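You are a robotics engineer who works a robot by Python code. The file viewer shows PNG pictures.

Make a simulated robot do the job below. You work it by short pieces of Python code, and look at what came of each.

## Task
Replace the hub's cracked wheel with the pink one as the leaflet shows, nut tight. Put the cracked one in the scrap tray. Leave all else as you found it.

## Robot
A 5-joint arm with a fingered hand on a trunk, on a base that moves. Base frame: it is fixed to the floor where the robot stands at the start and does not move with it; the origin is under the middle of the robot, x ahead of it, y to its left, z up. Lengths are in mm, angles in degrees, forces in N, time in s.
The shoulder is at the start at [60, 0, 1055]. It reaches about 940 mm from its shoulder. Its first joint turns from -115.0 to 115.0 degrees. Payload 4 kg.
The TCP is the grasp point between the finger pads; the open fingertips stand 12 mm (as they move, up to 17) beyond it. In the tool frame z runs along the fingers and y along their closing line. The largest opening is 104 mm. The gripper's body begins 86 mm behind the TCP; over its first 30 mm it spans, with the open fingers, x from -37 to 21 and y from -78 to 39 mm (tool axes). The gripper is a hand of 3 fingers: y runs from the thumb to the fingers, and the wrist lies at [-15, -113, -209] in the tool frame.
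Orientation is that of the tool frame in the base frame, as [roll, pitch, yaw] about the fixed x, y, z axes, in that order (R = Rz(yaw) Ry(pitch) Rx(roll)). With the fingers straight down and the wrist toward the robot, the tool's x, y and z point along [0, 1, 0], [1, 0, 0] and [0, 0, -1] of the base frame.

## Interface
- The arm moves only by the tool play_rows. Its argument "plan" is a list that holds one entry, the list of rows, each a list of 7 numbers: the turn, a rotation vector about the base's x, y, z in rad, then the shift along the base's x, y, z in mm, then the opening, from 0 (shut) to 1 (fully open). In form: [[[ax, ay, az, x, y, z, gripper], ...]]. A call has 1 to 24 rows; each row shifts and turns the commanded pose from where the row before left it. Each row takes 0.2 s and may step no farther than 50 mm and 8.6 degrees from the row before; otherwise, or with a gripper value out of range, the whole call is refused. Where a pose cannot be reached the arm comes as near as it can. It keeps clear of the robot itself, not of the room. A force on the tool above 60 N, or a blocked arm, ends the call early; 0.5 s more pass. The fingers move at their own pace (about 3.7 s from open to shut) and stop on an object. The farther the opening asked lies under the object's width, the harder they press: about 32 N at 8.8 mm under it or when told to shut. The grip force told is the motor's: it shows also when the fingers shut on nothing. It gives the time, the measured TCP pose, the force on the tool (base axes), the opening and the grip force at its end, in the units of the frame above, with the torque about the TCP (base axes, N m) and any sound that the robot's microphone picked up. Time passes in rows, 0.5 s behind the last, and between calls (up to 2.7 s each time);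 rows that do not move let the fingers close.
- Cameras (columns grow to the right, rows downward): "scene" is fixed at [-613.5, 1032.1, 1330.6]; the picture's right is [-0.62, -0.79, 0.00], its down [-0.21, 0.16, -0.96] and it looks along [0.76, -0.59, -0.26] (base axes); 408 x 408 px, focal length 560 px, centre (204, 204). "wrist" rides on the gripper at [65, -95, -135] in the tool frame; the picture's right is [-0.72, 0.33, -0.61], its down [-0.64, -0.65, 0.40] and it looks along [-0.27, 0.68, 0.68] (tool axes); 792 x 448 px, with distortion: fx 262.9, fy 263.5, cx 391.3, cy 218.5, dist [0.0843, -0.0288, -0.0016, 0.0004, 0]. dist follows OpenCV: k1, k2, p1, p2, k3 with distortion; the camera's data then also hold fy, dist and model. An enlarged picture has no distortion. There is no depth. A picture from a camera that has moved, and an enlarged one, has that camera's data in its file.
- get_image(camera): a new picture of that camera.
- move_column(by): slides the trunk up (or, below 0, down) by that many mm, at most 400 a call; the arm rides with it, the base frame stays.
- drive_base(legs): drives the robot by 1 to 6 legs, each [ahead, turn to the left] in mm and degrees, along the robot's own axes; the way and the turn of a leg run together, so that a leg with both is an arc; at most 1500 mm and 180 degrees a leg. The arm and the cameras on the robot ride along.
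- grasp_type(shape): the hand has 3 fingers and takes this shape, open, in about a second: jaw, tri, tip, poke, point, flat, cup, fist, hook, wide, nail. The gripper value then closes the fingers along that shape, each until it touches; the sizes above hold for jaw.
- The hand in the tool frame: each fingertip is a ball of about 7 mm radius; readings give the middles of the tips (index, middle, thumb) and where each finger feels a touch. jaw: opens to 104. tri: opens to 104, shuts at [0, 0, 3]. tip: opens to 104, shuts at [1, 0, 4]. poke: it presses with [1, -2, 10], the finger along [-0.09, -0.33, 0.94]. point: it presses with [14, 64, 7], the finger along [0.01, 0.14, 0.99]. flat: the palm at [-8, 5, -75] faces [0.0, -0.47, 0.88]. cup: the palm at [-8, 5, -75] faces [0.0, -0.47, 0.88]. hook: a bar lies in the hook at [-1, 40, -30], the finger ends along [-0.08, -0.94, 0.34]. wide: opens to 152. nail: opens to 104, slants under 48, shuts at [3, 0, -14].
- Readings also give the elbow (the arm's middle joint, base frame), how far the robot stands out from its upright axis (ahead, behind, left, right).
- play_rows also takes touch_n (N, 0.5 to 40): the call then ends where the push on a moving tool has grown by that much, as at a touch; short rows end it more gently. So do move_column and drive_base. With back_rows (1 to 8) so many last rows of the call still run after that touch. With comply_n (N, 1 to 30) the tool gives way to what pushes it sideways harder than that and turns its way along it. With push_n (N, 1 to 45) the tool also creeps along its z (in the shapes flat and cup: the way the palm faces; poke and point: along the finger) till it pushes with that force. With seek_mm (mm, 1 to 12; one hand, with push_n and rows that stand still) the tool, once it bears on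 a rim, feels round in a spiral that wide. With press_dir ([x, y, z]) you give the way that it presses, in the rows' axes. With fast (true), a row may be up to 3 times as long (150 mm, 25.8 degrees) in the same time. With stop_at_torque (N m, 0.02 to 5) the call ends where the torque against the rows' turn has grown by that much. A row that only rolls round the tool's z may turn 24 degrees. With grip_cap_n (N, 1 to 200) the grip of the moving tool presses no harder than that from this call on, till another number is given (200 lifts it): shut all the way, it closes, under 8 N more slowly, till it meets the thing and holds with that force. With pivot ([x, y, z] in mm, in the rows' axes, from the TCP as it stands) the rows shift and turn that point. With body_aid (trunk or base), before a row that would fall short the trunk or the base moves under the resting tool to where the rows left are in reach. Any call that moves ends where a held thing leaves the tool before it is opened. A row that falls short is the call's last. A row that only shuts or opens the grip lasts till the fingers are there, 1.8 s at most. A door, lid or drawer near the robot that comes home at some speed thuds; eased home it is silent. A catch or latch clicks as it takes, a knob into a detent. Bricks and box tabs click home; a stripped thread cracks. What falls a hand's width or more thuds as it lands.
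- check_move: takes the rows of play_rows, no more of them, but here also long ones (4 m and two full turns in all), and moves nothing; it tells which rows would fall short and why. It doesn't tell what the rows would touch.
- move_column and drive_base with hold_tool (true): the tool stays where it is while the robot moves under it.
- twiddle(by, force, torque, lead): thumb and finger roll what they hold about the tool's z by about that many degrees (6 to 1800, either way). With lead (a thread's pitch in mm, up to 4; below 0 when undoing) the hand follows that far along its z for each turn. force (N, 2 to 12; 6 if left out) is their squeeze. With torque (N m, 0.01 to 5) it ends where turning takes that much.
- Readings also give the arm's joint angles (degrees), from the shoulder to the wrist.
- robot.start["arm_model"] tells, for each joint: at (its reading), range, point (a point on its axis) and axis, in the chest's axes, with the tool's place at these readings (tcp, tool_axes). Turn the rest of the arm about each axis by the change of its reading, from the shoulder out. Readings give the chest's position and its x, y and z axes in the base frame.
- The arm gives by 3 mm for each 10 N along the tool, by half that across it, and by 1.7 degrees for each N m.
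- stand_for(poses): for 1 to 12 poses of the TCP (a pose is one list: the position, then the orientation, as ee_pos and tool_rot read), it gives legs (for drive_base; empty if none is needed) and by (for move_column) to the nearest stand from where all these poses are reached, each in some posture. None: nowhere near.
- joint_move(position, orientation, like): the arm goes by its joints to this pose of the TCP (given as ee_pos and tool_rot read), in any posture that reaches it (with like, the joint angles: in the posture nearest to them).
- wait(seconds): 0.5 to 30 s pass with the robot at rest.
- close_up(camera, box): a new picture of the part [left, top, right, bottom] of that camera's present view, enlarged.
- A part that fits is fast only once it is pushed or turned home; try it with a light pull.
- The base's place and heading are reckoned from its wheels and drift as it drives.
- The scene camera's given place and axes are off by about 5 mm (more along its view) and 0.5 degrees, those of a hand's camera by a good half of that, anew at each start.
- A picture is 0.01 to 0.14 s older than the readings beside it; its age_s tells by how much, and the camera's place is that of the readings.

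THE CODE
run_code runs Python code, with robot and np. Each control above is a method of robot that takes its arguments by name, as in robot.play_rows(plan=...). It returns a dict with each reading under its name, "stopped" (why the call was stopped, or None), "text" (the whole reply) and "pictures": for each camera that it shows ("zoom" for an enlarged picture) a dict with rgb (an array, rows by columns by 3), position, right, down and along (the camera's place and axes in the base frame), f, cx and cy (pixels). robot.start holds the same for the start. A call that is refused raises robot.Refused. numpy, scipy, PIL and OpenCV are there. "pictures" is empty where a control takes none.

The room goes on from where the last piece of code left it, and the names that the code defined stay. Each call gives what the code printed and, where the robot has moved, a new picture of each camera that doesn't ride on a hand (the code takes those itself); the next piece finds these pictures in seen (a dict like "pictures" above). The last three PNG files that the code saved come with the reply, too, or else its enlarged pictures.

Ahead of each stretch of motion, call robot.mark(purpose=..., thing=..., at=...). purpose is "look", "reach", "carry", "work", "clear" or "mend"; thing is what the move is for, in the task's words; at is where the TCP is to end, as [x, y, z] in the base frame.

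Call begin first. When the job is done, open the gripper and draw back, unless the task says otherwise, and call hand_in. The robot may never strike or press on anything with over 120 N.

Request:
begin()

```text
The code runs in /workdir/runs/start0.
time: 0.0
ee_pos: [587.2, -331.9, 1019.1]
tool_rot: [-179.9, -0.3, 55.8]
ft_force: [0.2, 0.4, -0.1]
ft_torque: [0.06, 0.02, 0.0]
opening: 103.5
finger_force: 0.0
shape: jaw
fingertips: [[7.0, 58.1, 3.6], [-11.5, 59.4, 4.0], [0.2, -59.0, 2.0]]
joint angles: [33.8, 24.4, 0.0, 91.4, 0.0, 27.3, 0.5]
elbow: [203.4, -95.4, 1352.7]
trunk travel left (down, up): [-568.0, 422.0]
robot x, y, heading: [0.9, -2.9, 0.1]
stands out: [650.0, 286.0, 326.0, 393.0]
chest position: [0.3, -0.4, 1054.8]
chest axes: [[1.0, 0.0, 0.0], [0.0, 1.0, 0.0], [0.0, 0.0, 1.0]]
at 0 s; pictures: scene
```

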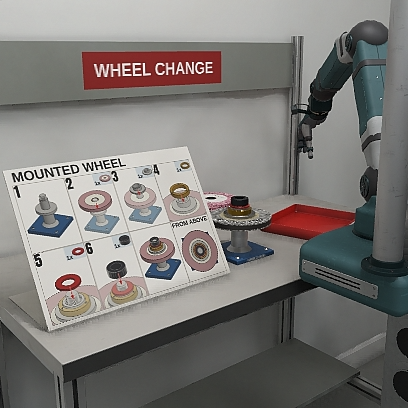

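```python
from PIL import Image
import json
def sv(p,name,scale=1):
    im=Image.fromarray(p['rgb'])
    if scale!=1: im=im.resize((int(im.width*scale),int(im.height*scale)),Image.LANCZOS)
    im.save(name)
print(robot.start.keys())
print(robot.start['arm_model'])
r=robot.close_up(camera='scene',box=[0,140,235,335]); print(r['text']); sv(r['pictures']['zoom'],'a.png'); print(r['pictures']['zoom']['rgb'].shape)
r=robot.close_up(camera='scene',box=[190,175,290,275]); sv(r['pictures']['zoom'],'b.png')
r=robot.get_image(camera='wrist'); w0=r['pictures']['wrist']; sv(w0,'c.png'); print({k:v for k,v in w0.items() if k!='rgb'})
```

```text
dict_keys(['stopped', 'text', 'time', 'ee_pos', 'tool_rot', 'ft_force', 'ft_torque', 'opening', 'finger_force', 'shape', 'fingertips', 'joint angles', 'elbow', 'trunk travel left (down, up)', 'robot x, y, heading', 'stands out', 'chest position', 'chest axes', 'pictures', 'arm_model'])
{'at': [33.75, 24.37, 0.0, 91.36, 0.0, 27.27, 0.51], 'range': [[-112.0, 112.0], [-18.0, 155.0], [0.0, 0.0], [2.0, 147.0], [0.0, 0.0], [-115.0, 115.0], [-172.0, 172.0]], 'point': [[60.0, 0.0, -99.9], [60.0, 0.0, 0.1], [94.9, -23.3, 92.8], [204.7, -96.7, 293.8], [303.2, -162.5, 278.2], [483.8, -283.2, 173.5], [518.9, -306.6, 117.6]], 'axis': [[0.0, 0.0, -1.0], [0.5556, 0.8315, 0.0], [0.0, 0.0, 0.0], [0.5556, 0.8315, 0.0], [0.0, 0.0, 0.0], [0.5556, 0.8315, 0.0], [0.5004, -0.3343, -0.7987]], 'slides': [False, False, False, False, False, False, False], 'tcp': [586.8, -333.5, -35.7], 'tool_axes': [[0.5615, 0.8275, 0.0054], [0.8275, -0.5615, -0.0001], [0.003, 0.0045, -1.0]]}
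1.74 times; it has an f, cx and cy of its own
(408, 408, 3)
{'position': array([ 545.5, -226.9, 1154.7]), 'right': array([-0.137 , -0.7809,  0.6095]), 'down': array([-0.8986, -0.1609, -0.408 ]), 'along': array([ 0.4167, -0.6036, -0.6797]), 'f': 262.9, 'cx': 391.3, 'cy': 218.5, 'fy': 263.5, 'dist': array([ 0.0843, -0.0288, -0.0016,  0.0004,  0.    ]), 'model': 'radial', 'age_s': 0.025}
at 0 s; pictures: a.png, b.png, c.png
```

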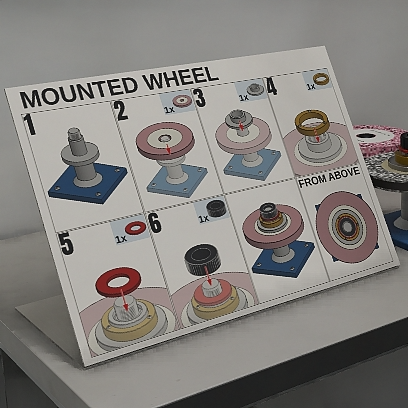

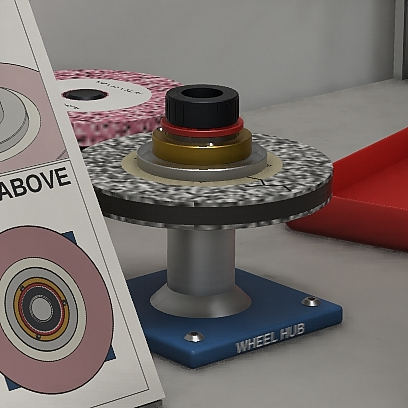

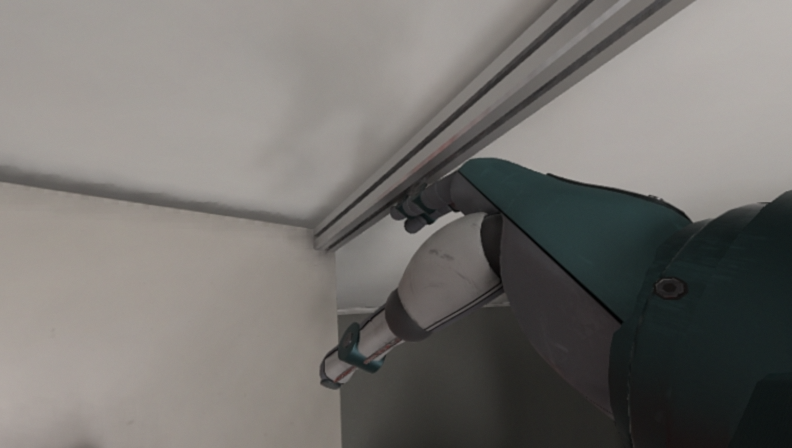

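```python
def zoom(box,name,cam='scene',scale=2):
    r=robot.close_up(camera=cam,box=box); p=r['pictures']['zoom']; sv(p,name,scale); return p
zoom([60,160,145,245],'a.png'); zoom([125,150,210,235],'b.png'); zoom([25,230,160,335],'c.png')
```

```text
at 0 s; pictures: a.png, b.png, c.png
```

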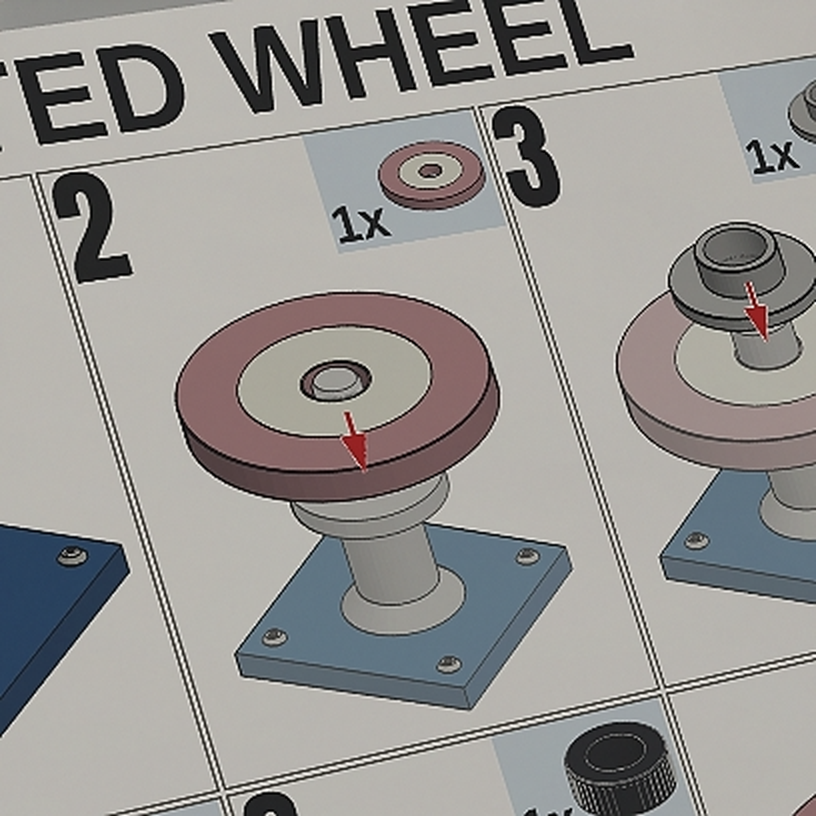

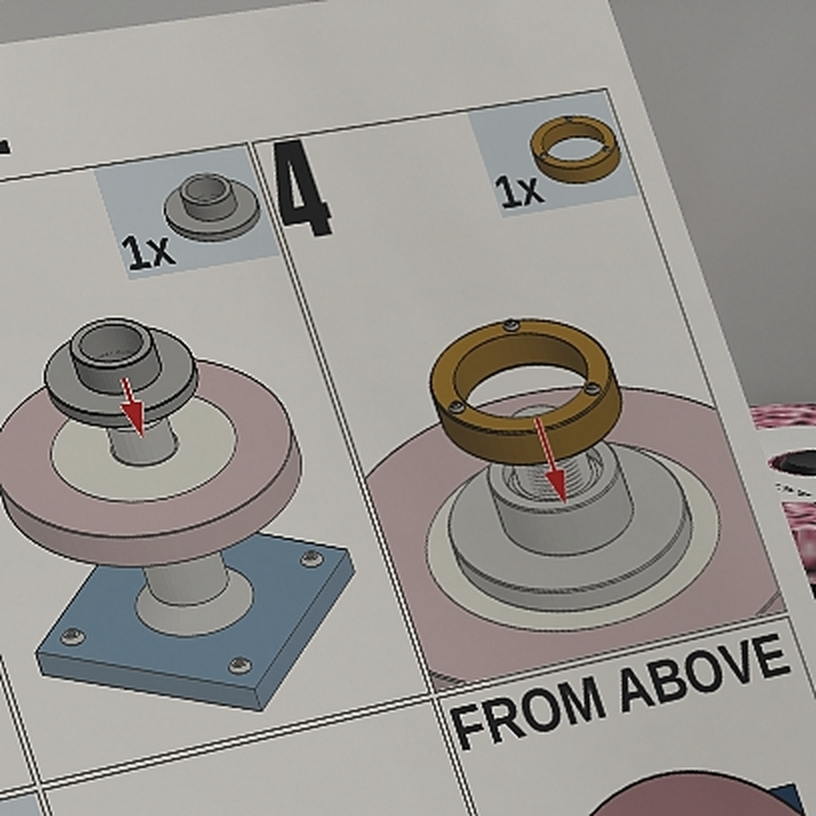

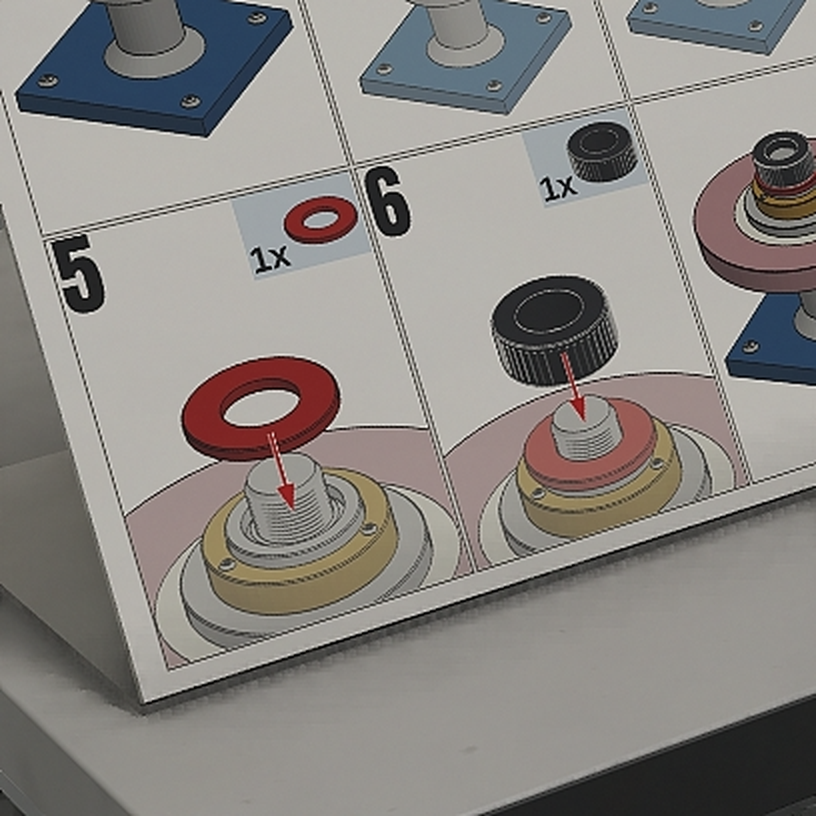

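```python
zoom([135,212,225,302],'a.png'); zh=zoom([205,185,273,253],'b.png'); zoom([180,130,380,330],'c.png')
print({k:v for k,v in zh.items() if k!='rgb'})
```

```text
{'position': array([-613.5, 1032.1, 1330.6]), 'right': array([-0.617, -0.787,  0.   ]), 'down': array([-0.2079,  0.163 , -0.9645]), 'along': array([ 0.759 , -0.595 , -0.2641]), 'f': 3362.9, 'cx': -6.0, 'cy': 114.0, 'age_s': 0.05}
at 0 s; pictures: a.png, b.png, c.png
```

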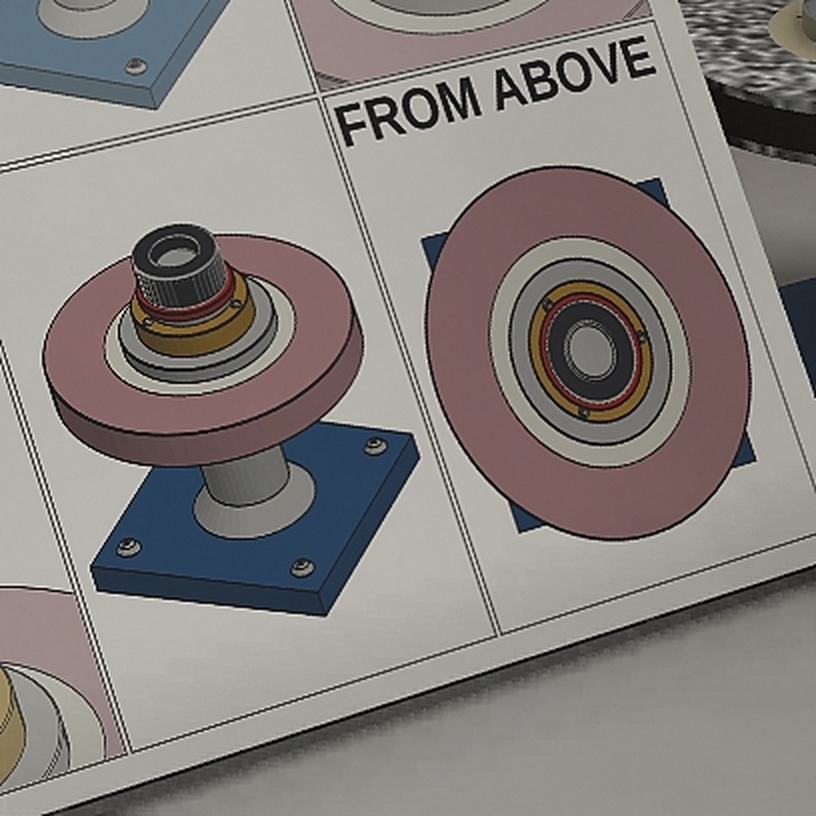

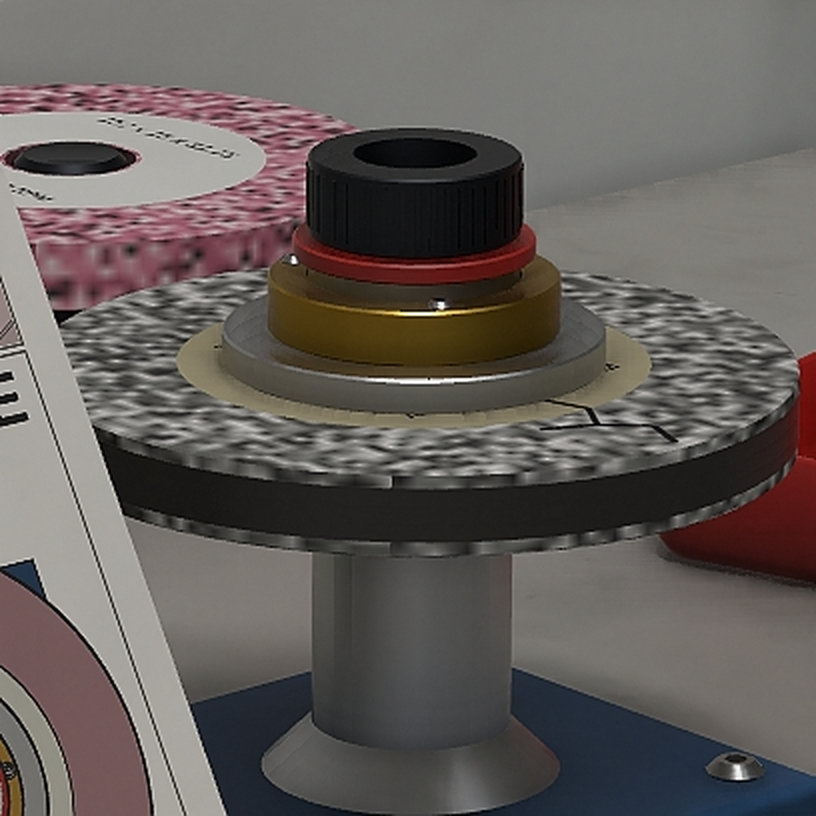

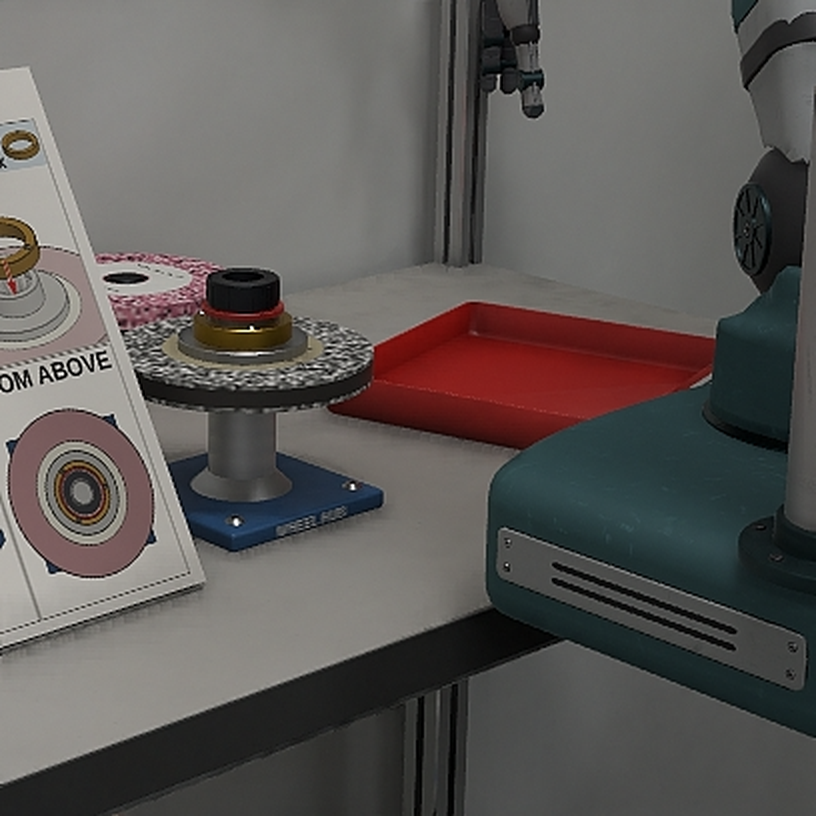

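```python
import cv2
from scipy.spatial.transform import Rotation as Rot
np.set_printoptions(precision=2,suppress=True,linewidth=150)
def ray(p,u,v):
    fx=p['f']; fy=p.get('fy',fx)
    if p.get('dist') is not None:
        K=np.array([[fx,0,p['cx']],[0,fy,p['cy']],[0,0,1.]])
        x,y=cv2.undistortPointsIter(np.array([[[u,v]]],float),K,np.array(p['dist'],float),None,None,(3,100,1e-9))[0,0]
    else: x=(u-p['cx'])/fx; y=(v-p['cy'])/fy
    d=np.array(p['right'])*x+np.array(p['down'])*y+np.array(p['along'])
    return np.array(p['position'],float),d/np.linalg.norm(d)
def proj(p,P):
    P=np.atleast_2d(np.array(P,float))-p['position']
    c=np.stack([P@p['right'],P@p['down'],P@p['along']],1)
    x=c[:,0]/c[:,2]; y=c[:,1]/c[:,2]
    if p.get('dist') is not None:
        k1,k2,p1,p2,k3=p['dist']; r2=x*x+y*y; s=1+k1*r2+k2*r2*r2+k3*r2**3
        x,y=x*s+2*p1*x*y+p2*(r2+2*x*x), y*s+p1*(r2+2*y*y)+2*p2*x*y
    return np.stack([p['f']*x+p['cx'],p.get('fy',p['f'])*y+p['cy']],1)
def onz(p,u,v,z):
    o,d=ray(p,u,v); return o+d*(z-o[2])/d[2]
def tri(obs):
    A=np.zeros((3,3));b=np.zeros(3); rs=[ray(*o) for o in obs]
    for o,d in rs:
        M=np.eye(3)-np.outer(d,d);A+=M;b+=M@o
    P=np.linalg.solve(A,b)
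    return P,[round(float(np.linalg.norm(np.cross(P-o,d))),2) for o,d in rs]
s0=robot.get_image(camera='scene')['pictures']['scene']
z1=zoom([270,140,338,208],'a.png'); z2=zoom([280,200,380,280],'b.png','wrist',1); z3=zoom([190,178,240,228],'c.png')
print(z2['rgb'].shape)
```

```text
(447, 792, 3)
at 0 s; pictures: a.png, b.png, c.png
```

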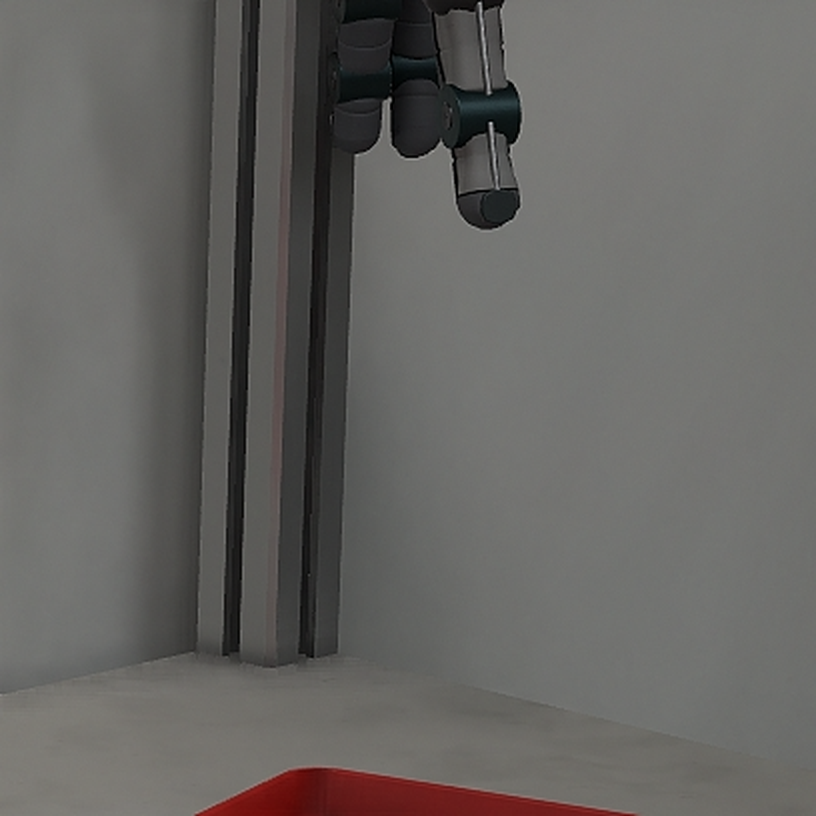

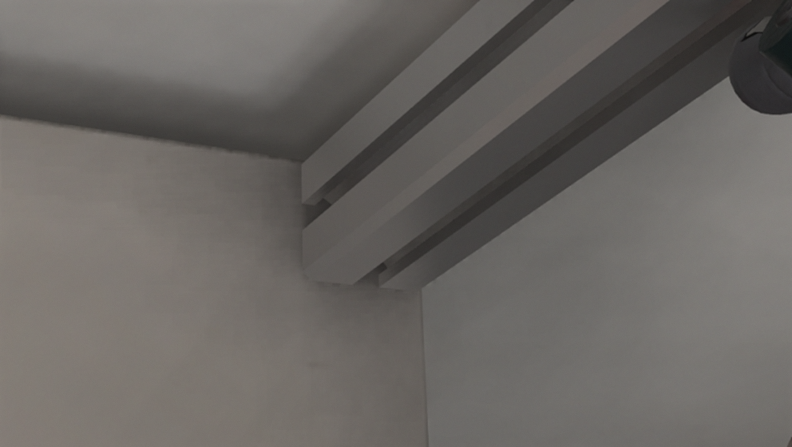

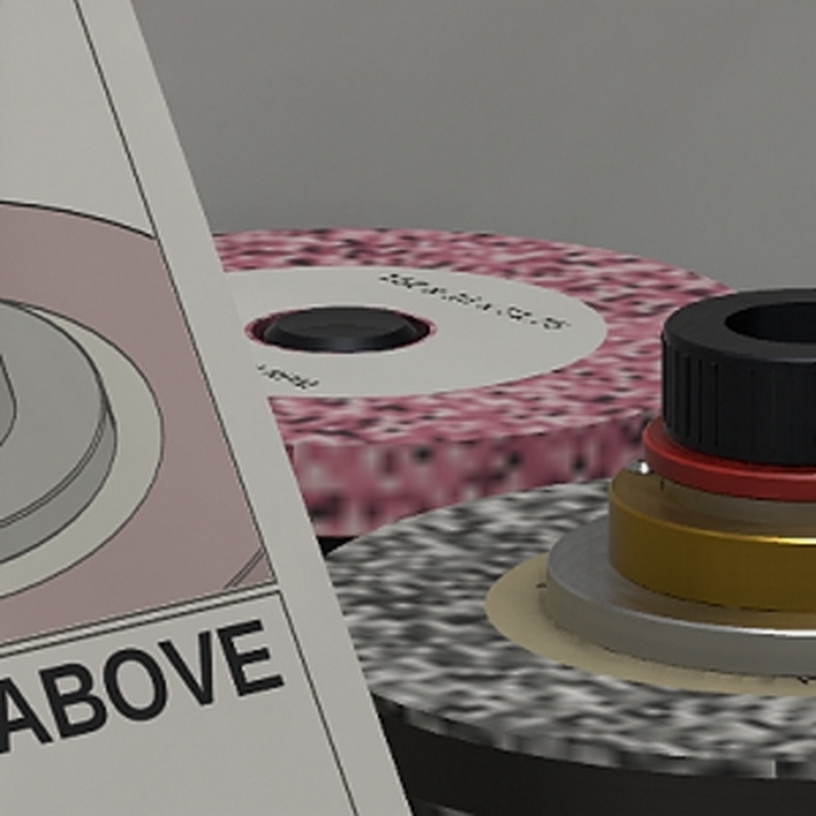

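```python
print(tri([(z1,196/2,653/2),(z2,301,163)]), tri([(z1,338/2,655/2),(z2,421,289)]), tri([(z1,272/2,667/2),(z2,308,277)]))
for zt in (850,860,870):
    print(zt)
    def f(u,v): return onz(s0,180+u*200/816,130+v*200/816,zt)
    print('base corners',f(232,551),f(383,505),'tray',f(330,415),f(530,450),'leaf',f(204,586),onz(s0,48,331,zt),'front edge',f(0,785),f(490,608), 'back',f(300,290), 'left corner',onz(s0,62,364,zt))
```

```text
(array([ 694.12, -358.78,  848.15]), [1.75, 1.75]) (array([ 665.1 , -387.64,  849.11]), [2.08, 2.08]) (array([ 664.89, -359.24,  849.95]), [1.66, 1.66])
850
base corners [298.07 220.51 850.  ] [298.4   99.58 850.  ] tray [444.07   4.28 850.  ] [312.16 -46.89 850.  ] leaf [268.49 266.9  850.  ] [266.38 694.51 850.  ] front edge [148.22 490.87 850.  ] [150.91 166.57 850.  ] back [ 695.37 -202.26  850.  ] left corner [149.12 721.08 850.  ]
860
base corners [279.1 237.4 860. ] [279.42 118.98 860.  ] tray [422.06  25.66 860.  ] [292.9  -24.44 860.  ] leaf [250.14 282.82 860.  ] [248.08 701.53 860.  ] front edge [132.37 502.13 860.  ] [135.01 184.58 860.  ] back [ 668.14 -176.57  860.  ] left corner [133.25 727.55 860.  ]
870
base corners [260.13 254.28 870.  ] [260.45 138.38 870.  ] tray [400.06  47.05 870.  ] [273.64  -1.99 870.  ] leaf [231.79 298.74 870.  ] [229.77 708.55 870.  ] front edge [116.52 513.39 870.  ] [119.1  202.59 870.  ] back [ 640.9  -150.89  870.  ] left corner [117.39 734.02 870.  ]
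at 0 s; pictures: none, as the robot has not moved
```

```python
ZT=850
c0=onz(zh,410/2,765/2,862); print('cone base centre',c0)
def at_axis(p,u,v,c):
    o,d=ray(p,u,v); n=np.array([c[0]-o[0],c[1]-o[1],0]); n/=np.linalg.norm(n)
    t=((np.array([c[0],c[1],0])-o)@n)/(d@n); P=o+t*d
    s=np.cross(n,[0,0,1]); return round(float((P-[c[0],c[1],0])@s),1),round(float(P[2]),1)
H=[358,160]
for nm,pts in dict(nut_top=[(307,156),(524,156)],nut_hole=[(352,153),(478,153)],nut_bot=[(307,228),(524,228)],red_top=[(293,232),(537,232)],red_bot=[(293,249),(537,249)],brass_top=[(267,278),(561,278)],brass_bot=[(267,330),(561,330)],fl_top=[(221,334),(607,334)],fl_bot=[(221,362),(607,362)],label=[(176,363),(652,363)],wheel=[(800,372),(799,442)],col=[(313,600),(512,600)],cone=[(261,765),(560,765)]).items():
    print(nm,[at_axis(zh,u/2,v/2,H) for u,v in pts])
for z in (930,940,950,960):
    c=onz(z3,341/2,329/2,z); print(z,c,at_axis(z3,607/2,330/2,c),at_axis(z3,436/2,330/2,c), np.linalg.norm(onz(z3,341/2,229/2,z)-c),np.linalg.norm(onz(z3,341/2,445/2,z)-c))
def f(u,v,z): return onz(s0,180+u*200/816,130+v*200/816,z)
for z in (870,875,880): print(f(470,302,z),f(718,340,z),f(328,402,z))
print(f(475,335,853))
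```

```text
cone base centre [353.2  164.76 862.  ]
nut_top [(-23.1, 988.4), (20.3, 989.2)]
nut_hole [(-14.1, 989.2), (11.1, 989.6)]
nut_bot [(-22.9, 973.5), (20.6, 974.3)]
red_top [(-25.7, 972.6), (23.2, 973.5)]
red_bot [(-25.6, 969.0), (23.3, 969.9)]
brass_top [(-30.8, 962.9), (28.2, 964.0)]
brass_bot [(-30.7, 952.0), (28.5, 953.1)]
fl_top [(-40.0, 950.9), (37.7, 952.5)]
fl_bot [(-39.9, 945.0), (37.9, 946.6)]
label [(-49.0, 944.7), (46.9, 946.5)]
wheel [(76.6, 945.2), (76.9, 930.5)]
col [(-20.7, 894.8), (19.8, 895.7)]
cone [(-30.9, 858.8), (30.3, 860.3)]
930 [574.82  75.88 930.  ] (45.8, 930.0) (16.4, 929.9) 70.80052085170651 75.1037619605339
940 [545.15  99.75 940.  ] (44.7, 940.0) (16.0, 939.9) 69.03315887338152 73.22898008433494
950 [515.49 123.62 950.  ] (43.6, 950.0) (15.6, 949.9) 67.26579689505621 71.35419820813568
960 [485.83 147.49 960.  ] (42.4, 960.0) (15.1, 959.9) 65.49843491673116 69.4794163319366
[ 534.98 -228.75  870.  ] [ 353.6  -292.49  870.  ] [420.79  29.06 870.  ]
[ 522.52 -215.07  875.  ] [ 343.1  -278.11  875.  ] [409.56  39.95 875.  ]
[ 510.05 -201.38  880.  ] [ 332.6  -263.73  880.  ] [398.33  50.83 880.  ]
[ 510.29 -208.76  853.  ]
at 0 s; pictures: none, as the robot has not moved
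```

```python
st=robot.start
def Rof(r): return Rot.from_euler('xyz',r['tool_rot'],degrees=True)
def shoulder(r):
    return np.array(r['chest position'])+np.array(r['chest axes'][0])*60
def Rdown(P,r=None):
    S=shoulder(r or st); d=np.array(P[:2])-S[:2]
    ph=np.arctan2(d[1],d[0])-np.arcsin(15/np.linalg.norm(d))
    return Rot.from_matrix(np.array([[-np.sin(ph),np.cos(ph),0],[np.cos(ph),np.sin(ph),0],[0,0,-1]]).T)
def pose(P): return [float(x) for x in list(P)+list(Rdown(P).as_euler('xyz',degrees=True))]
AM=robot.start['arm_model']
def fk(q):
    T=np.eye(4)
    for i in range(7):
        a=np.array(AM['axis'][i],float)
        if not a.any(): continue
        Rm=Rot.from_rotvec(a/np.linalg.norm(a)*np.radians(q[i]-AM['at'][i])).as_matrix(); p=np.array(AM['point'][i])
        M=np.eye(4);M[:3,:3]=Rm;M[:3,3]=p-Rm@p;T=T@M
    return T[:3,:3]@AM['tcp']+T[:3,3], T[:3,:3]@np.array(AM['tool_axes']).T
print(fk([0,24.37,0,91.36,0,27.27,0]))
print(pose(st['ee_pos']))
print(robot.stand_for(poses=[pose(p) for p in ([356,160,925],[356,160,1040],[580,70,905],[420,-130,850])])['text'])
for z in (850,880,910,940): print(z,f(492,610,z),f(490,480,z),f(816,738,z),f(705,420,z))
print(at_axis(s0,180+760*200/816,130+445*200/816,[20,35]))
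zoom([280,190,408,408],'a.png')
```

```text
(array([683.19,  15.07, -35.78]), array([[ 0.,  1., -0.],
       [ 1., -0.,  0.],
       [ 0., -0., -1.]]))
[587.2, -331.9, 1019.1, 180.0, 0.0, 56.443144466616125]
legs: []
by: 400.0
850 [148.4  167.76 850.  ] [289.06  15.89 850.  ] [-49.67 162.08 850.  ] [ 281.36 -185.86  850.  ]
880 [100.84 221.71 880.  ] [232.72  79.33 880.  ] [-84.86 216.39 880.  ] [ 225.5  -109.83  880.  ]
910 [ 53.28 275.67 910.  ] [176.38 142.76 910.  ] [-120.06  270.7   910.  ] [169.64 -33.81 910.  ]
940 [  5.72 329.62 940.  ] [120.04 206.19 940.  ] [-155.25  325.01  940.  ] [113.78  42.22 940.  ]
(-51.4, 943.5)
at 0 s; pictures: scene, a.png
```

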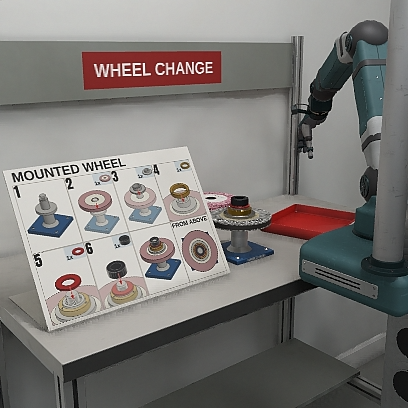

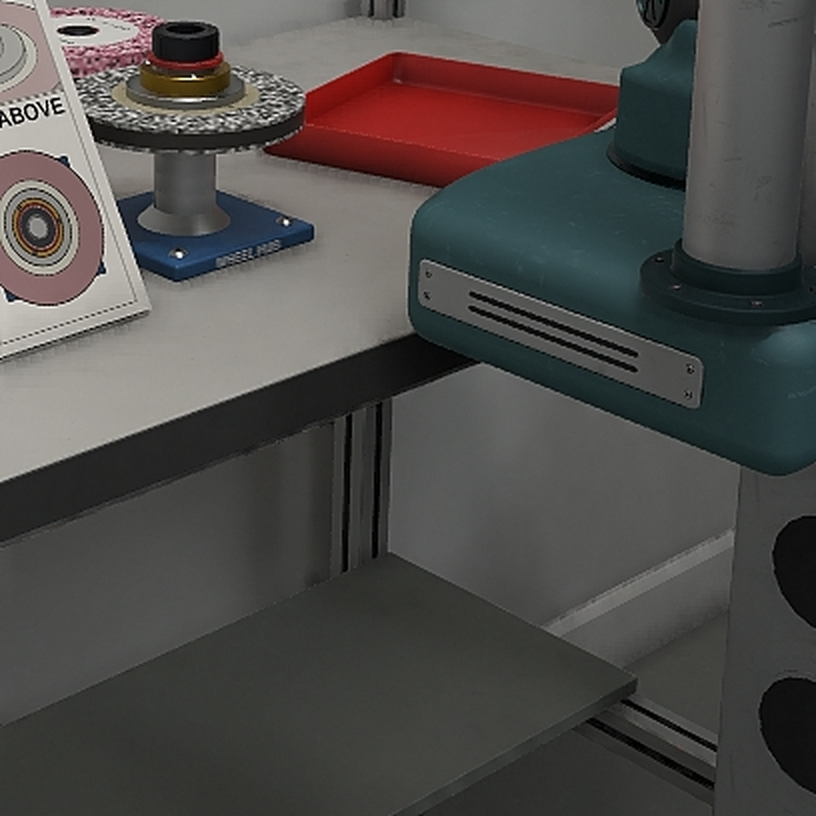

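```python
G=1.0
def upd(r,show=True):
    global st
    st=r
    if show: print('t',r['time'],'pos',r['ee_pos'],'rot',r['tool_rot'],'F',r['ft_force'],'T',r['ft_torque'],'open',r['opening'],'ff',r['finger_force'],'stopped',r['stopped'])
    return r
def mkrows(pts,gs):
    rows=[];P=np.array(st['ee_pos'],float);R=Rof(st)
    for Q,g in zip(pts,gs):
        Rn=Rdown(Q); rv=(Rn*R.inv()).as_rotvec()
        rows.append([float(x) for x in (*rv,*(Q-P),g)]);P=np.array(Q,float);R=Rn
    return rows
def path(wps,step=35,blend=25,ease=True):
    W=[np.array(st['ee_pos'],float)]+[np.array(w,float) for w in wps]
    D=[W[0]]
    for i in range(1,len(W)-1):
        a=W[i-1]-W[i];b=W[i+1]-W[i]
        la=min(blend,np.linalg.norm(a)/2);lb=min(blend,np.linalg.norm(b)/2)
        A=W[i]+a/max(np.linalg.norm(a),1e-6)*la;B=W[i]+b/max(np.linalg.norm(b),1e-6)*lb
        for t in np.linspace(0,1,9): D.append((1-t)**2*A+2*t*(1-t)*W[i]+t*t*B)
    D.append(W[-1]);D=np.array(D)
    s=np.r_[0,np.cumsum(np.linalg.norm(np.diff(D,axis=0),axis=1))];L=s[-1]
    n=max(1,int(np.ceil(L/step)))
    w=np.ones(n)
    if ease and n>=2: w=np.r_[0.5,np.ones(n-1),0.5]
    ss=np.cumsum(w)/w.sum()*L
    return [np.array([np.interp(x,s,D[:,k]) for k in range(3)]) for x in ss]
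def go(*wps,g=None,step=35,blend=25,hold=0,check=False,**kw):
    global G
    pts=path(wps,step,blend); pts+= [pts[-1]]*hold
    gg=G if g is None else g
    rows=mkrows(pts,[gg]*len(pts))
    if check: print(robot.check_move(plan=[rows])['text']); return
    G=gg
    return upd(robot.play_rows(plan=[rows],**kw))
def wrist(name=None,scale=1):
    p=robot.get_image(camera='wrist')['pictures']['wrist']
    if name: sv(p,name,scale)
    return p
go([450,-40,1075],check=True)
robot.mark(purpose='reach',thing='nut',at=[356,160,1030])
r=go([450,-40,1075]); print(r['text'])
w1=wrist('a.png',2)
```

```text
every row is in reach
fingertips at the last pose, as now bent (base frame): [[508.0, -44.0, 1073.0], [507.0, -61.0, 1072.0], [391.0, -33.0, 1073.0]]
t 2.7 pos [450.3, -42.8, 1074.6] rot [-179.9, 0.4, 82.1] F [0.5, 0.1, 1.1] T [-0.01, 0.03, -0.03] open 103.8 ff 0.0 stopped None
time: 2.7
ee_pos: [450.3, -42.8, 1074.6]
tool_rot: [-179.9, 0.4, 82.1]
ft_force: [0.5, 0.1, 1.1]
ft_torque: [-0.01, 0.03, -0.03]
opening: 103.8
finger_force: 0.0
shape: jaw
fingertips: [[7.0, 58.1, 3.6], [-11.5, 59.4, 4.0], [0.2, -59.0, 2.0]]
joint angles: [8.4, -16.5, 0.0, 130.1, 0.0, 29.5, -0.6]
elbow: [0.0, 11.0, 1394.3]
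joints allow a turn about the tool's z of: [0.0, 0.0]
trunk travel left (down, up): [-568.0, 422.0]
robot x, y, heading: [0.9, -2.9, 0.1]
stands out: [526.0, 286.0, 326.0, 326.0]
chest position: [0.4, -0.3, 1054.8]
chest axes: [[1.0, 0.0, -0.0001], [0.0, 1.0, -0.0001], [0.0001, 0.0001, 1.0]]
at 3 s; pictures: scene, a.png
```

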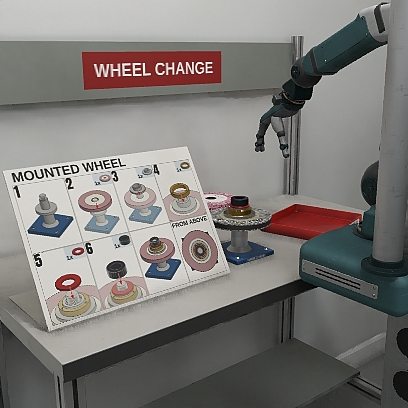

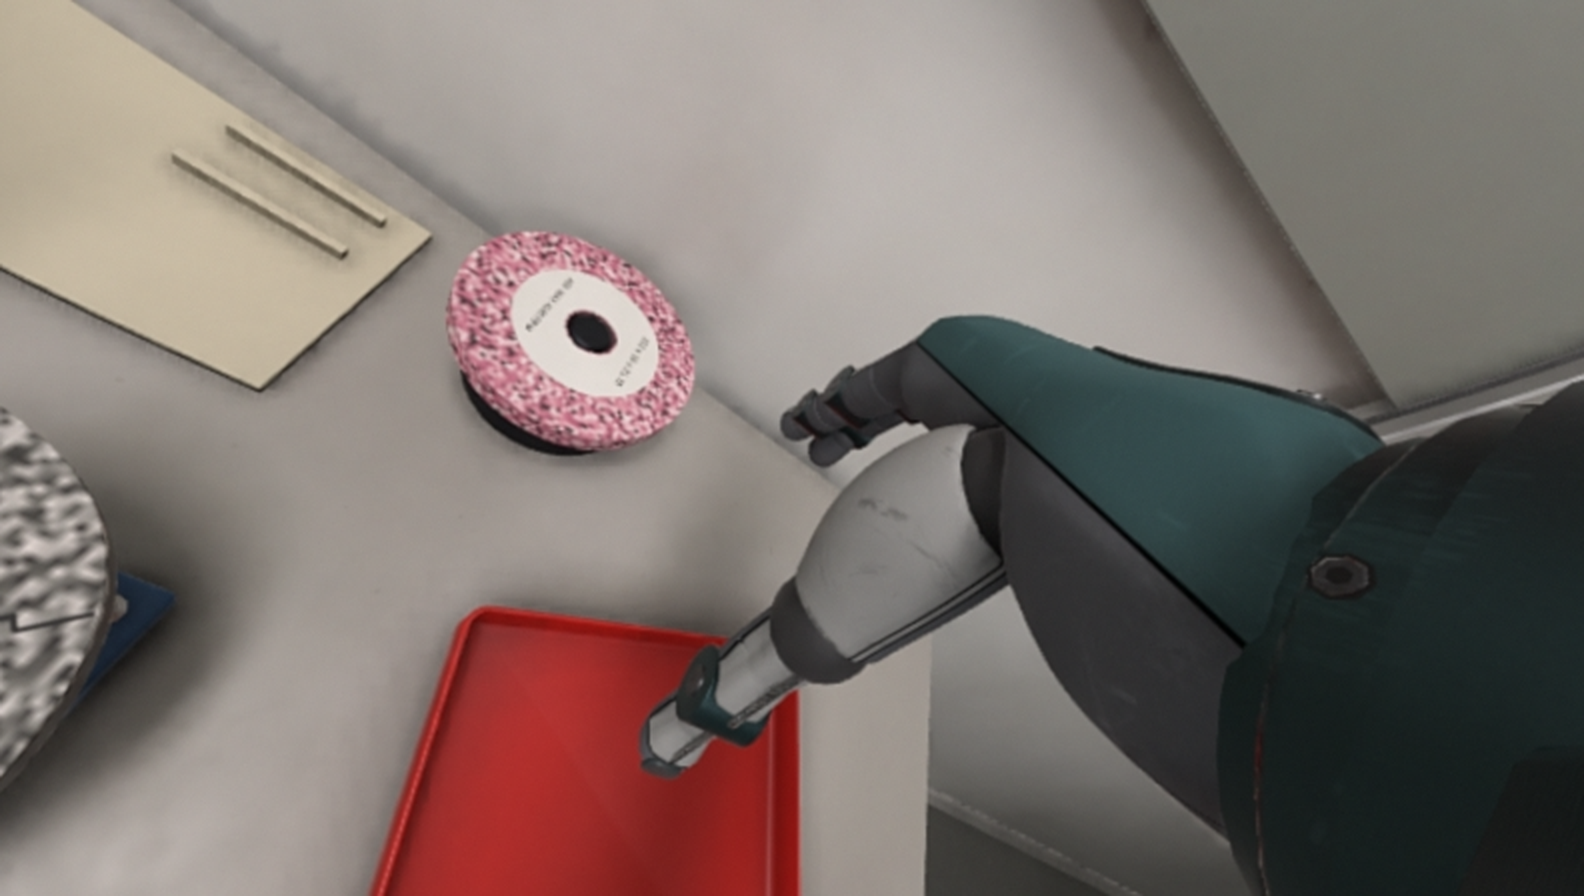

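```python
print('pink',tri([(w1,590/2,331/2),(z3,341/2,329/2)]))
print('mat',[onz(w1,u/2,v/2,852) for u,v in [(260,388),(431,236),(0,268),(72,0)]])
print('rails',[onz(w1,u/2,v/2,858) for u,v in [(174,154),(346,251),(228,127),(385,220)]])
print('tray',[onz(w1,u/2,v/2,875) for u,v in [(472,604),(372,890),(725,638),(800,700),(800,890)]])
print('base corner',onz(w1,175/2,597/2,860))
zp=zoom([205,105,365,235],'a.png','wrist',2); zm=zoom([60,40,230,200],'b.png','wrist',2)
```

```text
pink (array([617.17,  42.34, 916.12]), [0.52, 0.52])
mat [array([509.78, 151.7 , 852.  ]), array([660.29, 160.38, 852.  ]), array([501.99, 253.31, 852.  ]), array([652.18, 358.05, 852.  ])]
rails [array([600.05, 260.24, 858.  ]), array([607.27, 178.42, 858.  ]), array([636.04, 261.74, 858.  ]), array([644.41, 180.52, 858.  ])]
tray [array([449.06,   7.6 , 875.  ]), array([338.41, -21.36, 875.  ]), array([ 493.11, -145.52,  875.  ]), array([ 479.09, -220.12,  875.  ]), array([ 380.68, -246.95,  875.  ])]
base corner [410.27 107.98 860.  ]
at 3 s; pictures: a.png, b.png
```

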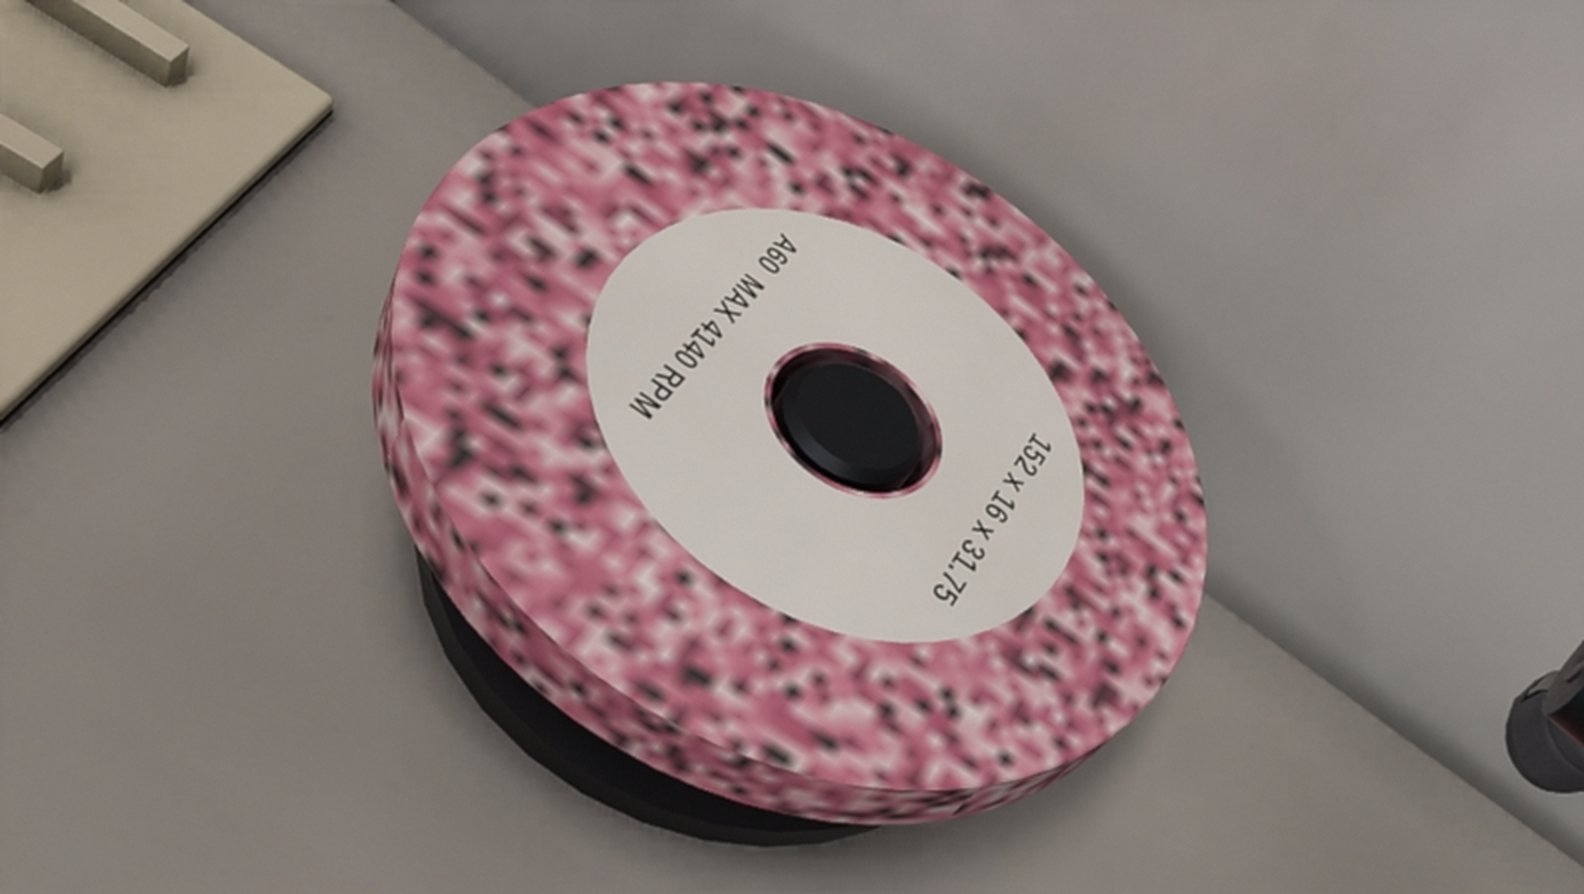

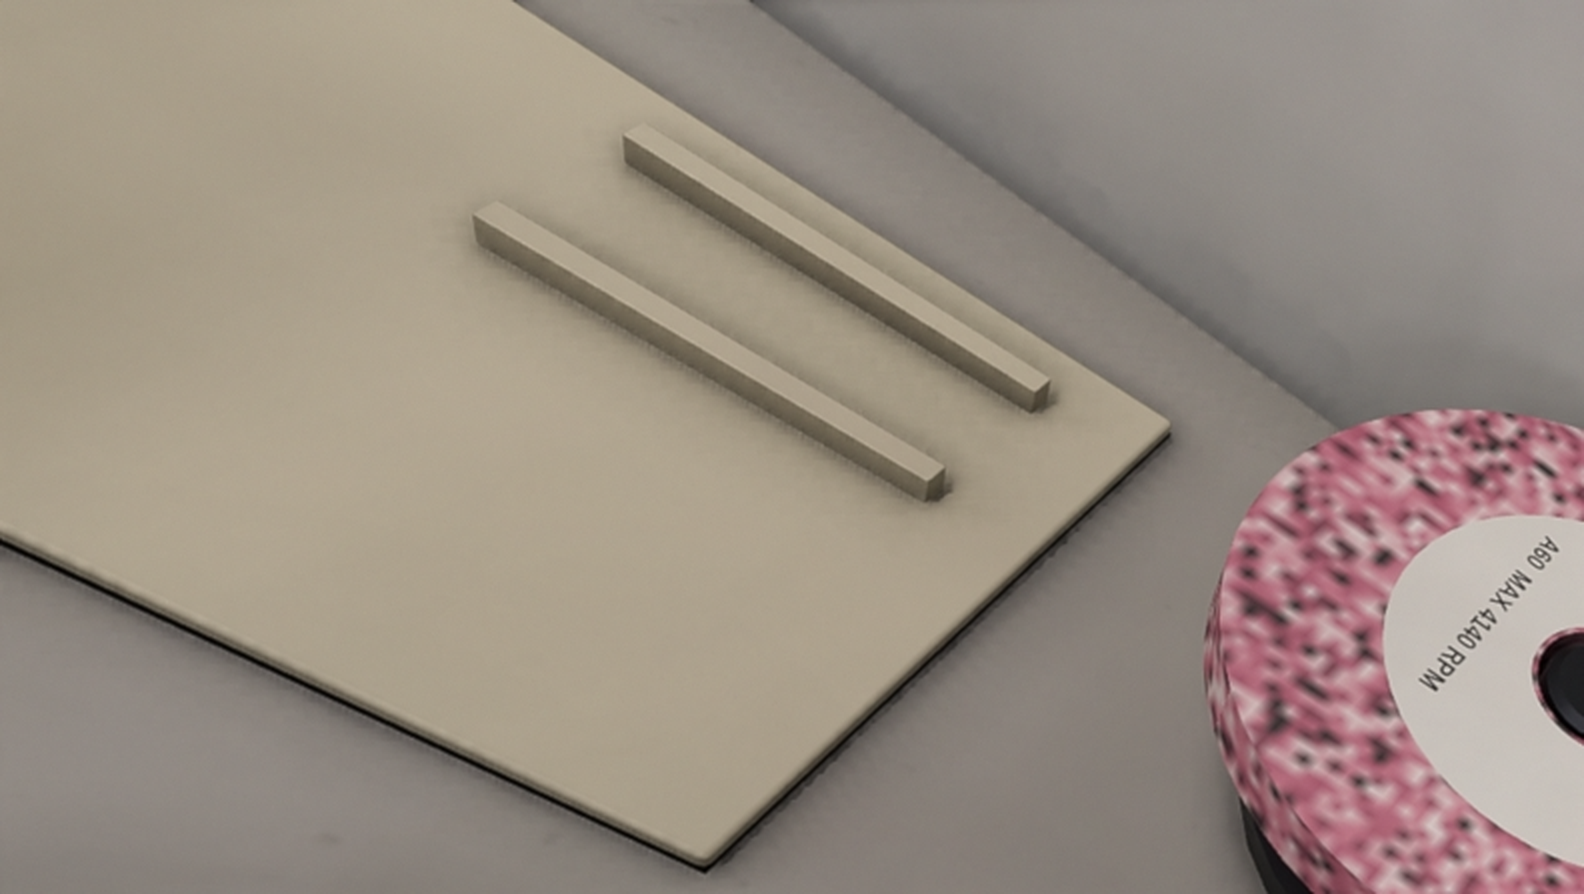

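```python
robot.mark(purpose='reach',thing='nut',at=[356,160,1030])
r=upd(robot.move_column(by=390,hold_tool=True)); print(r['text'])
r=upd(robot.grasp_type(shape='tip')); print(r['text'])
o,d=ray(s0,187,147); print('leaflet top right',o+d*(267-o[1])/d[1])
go([400,90,1055],[356,160,1025],check=True)
w2=wrist('a.png',2)
```

```text
t 8.8 pos [451.2, -41.0, 1073.7] rot [-179.9, 0.3, 82.0] F [0.8, 0.2, 0.6] T [0.01, -0.01, 0.03] open 103.8 ff 0.1 stopped None
time: 8.8
ee_pos: [451.2, -41.0, 1073.7]
tool_rot: [-179.9, 0.3, 82.0]
ft_force: [0.8, 0.2, 0.6]
ft_torque: [0.01, -0.01, 0.03]
opening: 103.8
finger_force: 0.1
shape: jaw
fingertips: [[7.0, 58.1, 3.6], [-11.5, 59.4, 4.0], [0.2, -59.0, 2.0]]
joint angles: [8.3, 48.6, 0.0, 137.3, 0.0, -42.8, -0.4]
elbow: [333.4, -38.2, 1639.9]
trunk travel left (down, up): [-958.0, 32.0]
robot x, y, heading: [0.9, -2.9, 0.1]
stands out: [526.0, 286.0, 326.0, 326.0]
chest position: [1.1, -0.9, 1442.6]
chest axes: [[1.0, 0.0, -0.0001], [0.0, 1.0, 0.0], [0.0001, 0.0, 1.0]]
t 9.7 pos [450.9, -41.6, 1073.7] rot [-179.9, 0.3, 82.0] F [-0.1, 0.0, -0.7] T [0.02, -0.02, 0.0] open 97.9 ff 0.1 stopped None
time: 9.7
ee_pos: [450.9, -41.6, 1073.7]
tool_rot: [-179.9, 0.3, 82.0]
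ft_force: [-0.1, 0.0, -0.7]
ft_torque: [0.02, -0.02, 0.0]
opening: 97.9
finger_force: 0.1
shape: tip
fingertips: [[0.1, 58.5, 1.8], [-8.6, -3.6, -42.4], [0.2, -59.0, 2.0]]
joint angles: [8.3, 48.5, 0.0, 137.4, 0.0, -42.8, -0.4]
elbow: [334.8, -37.2, 1640.4]
trunk travel left (down, up): [-958.0, 32.0]
robot x, y, heading: [0.9, -2.9, 0.1]
stands out: [518.0, 286.0, 326.0, 326.0]
chest position: [1.0, -0.8, 1442.5]
chest axes: [[1.0, 0.0, -0.0001], [0.0, 1.0, 0.0], [0.0001, 0.0, 1.0]]
leaflet top right [ 426.48  267.   1114.47]
every row is in reach
fingertips at the last pose, as now bent (base frame): [[408.0, 185.0, 1024.0], [356.0, 150.0, 1073.0], [302.0, 133.0, 1023.0]]
at 11 s; pictures: scene, a.png
```

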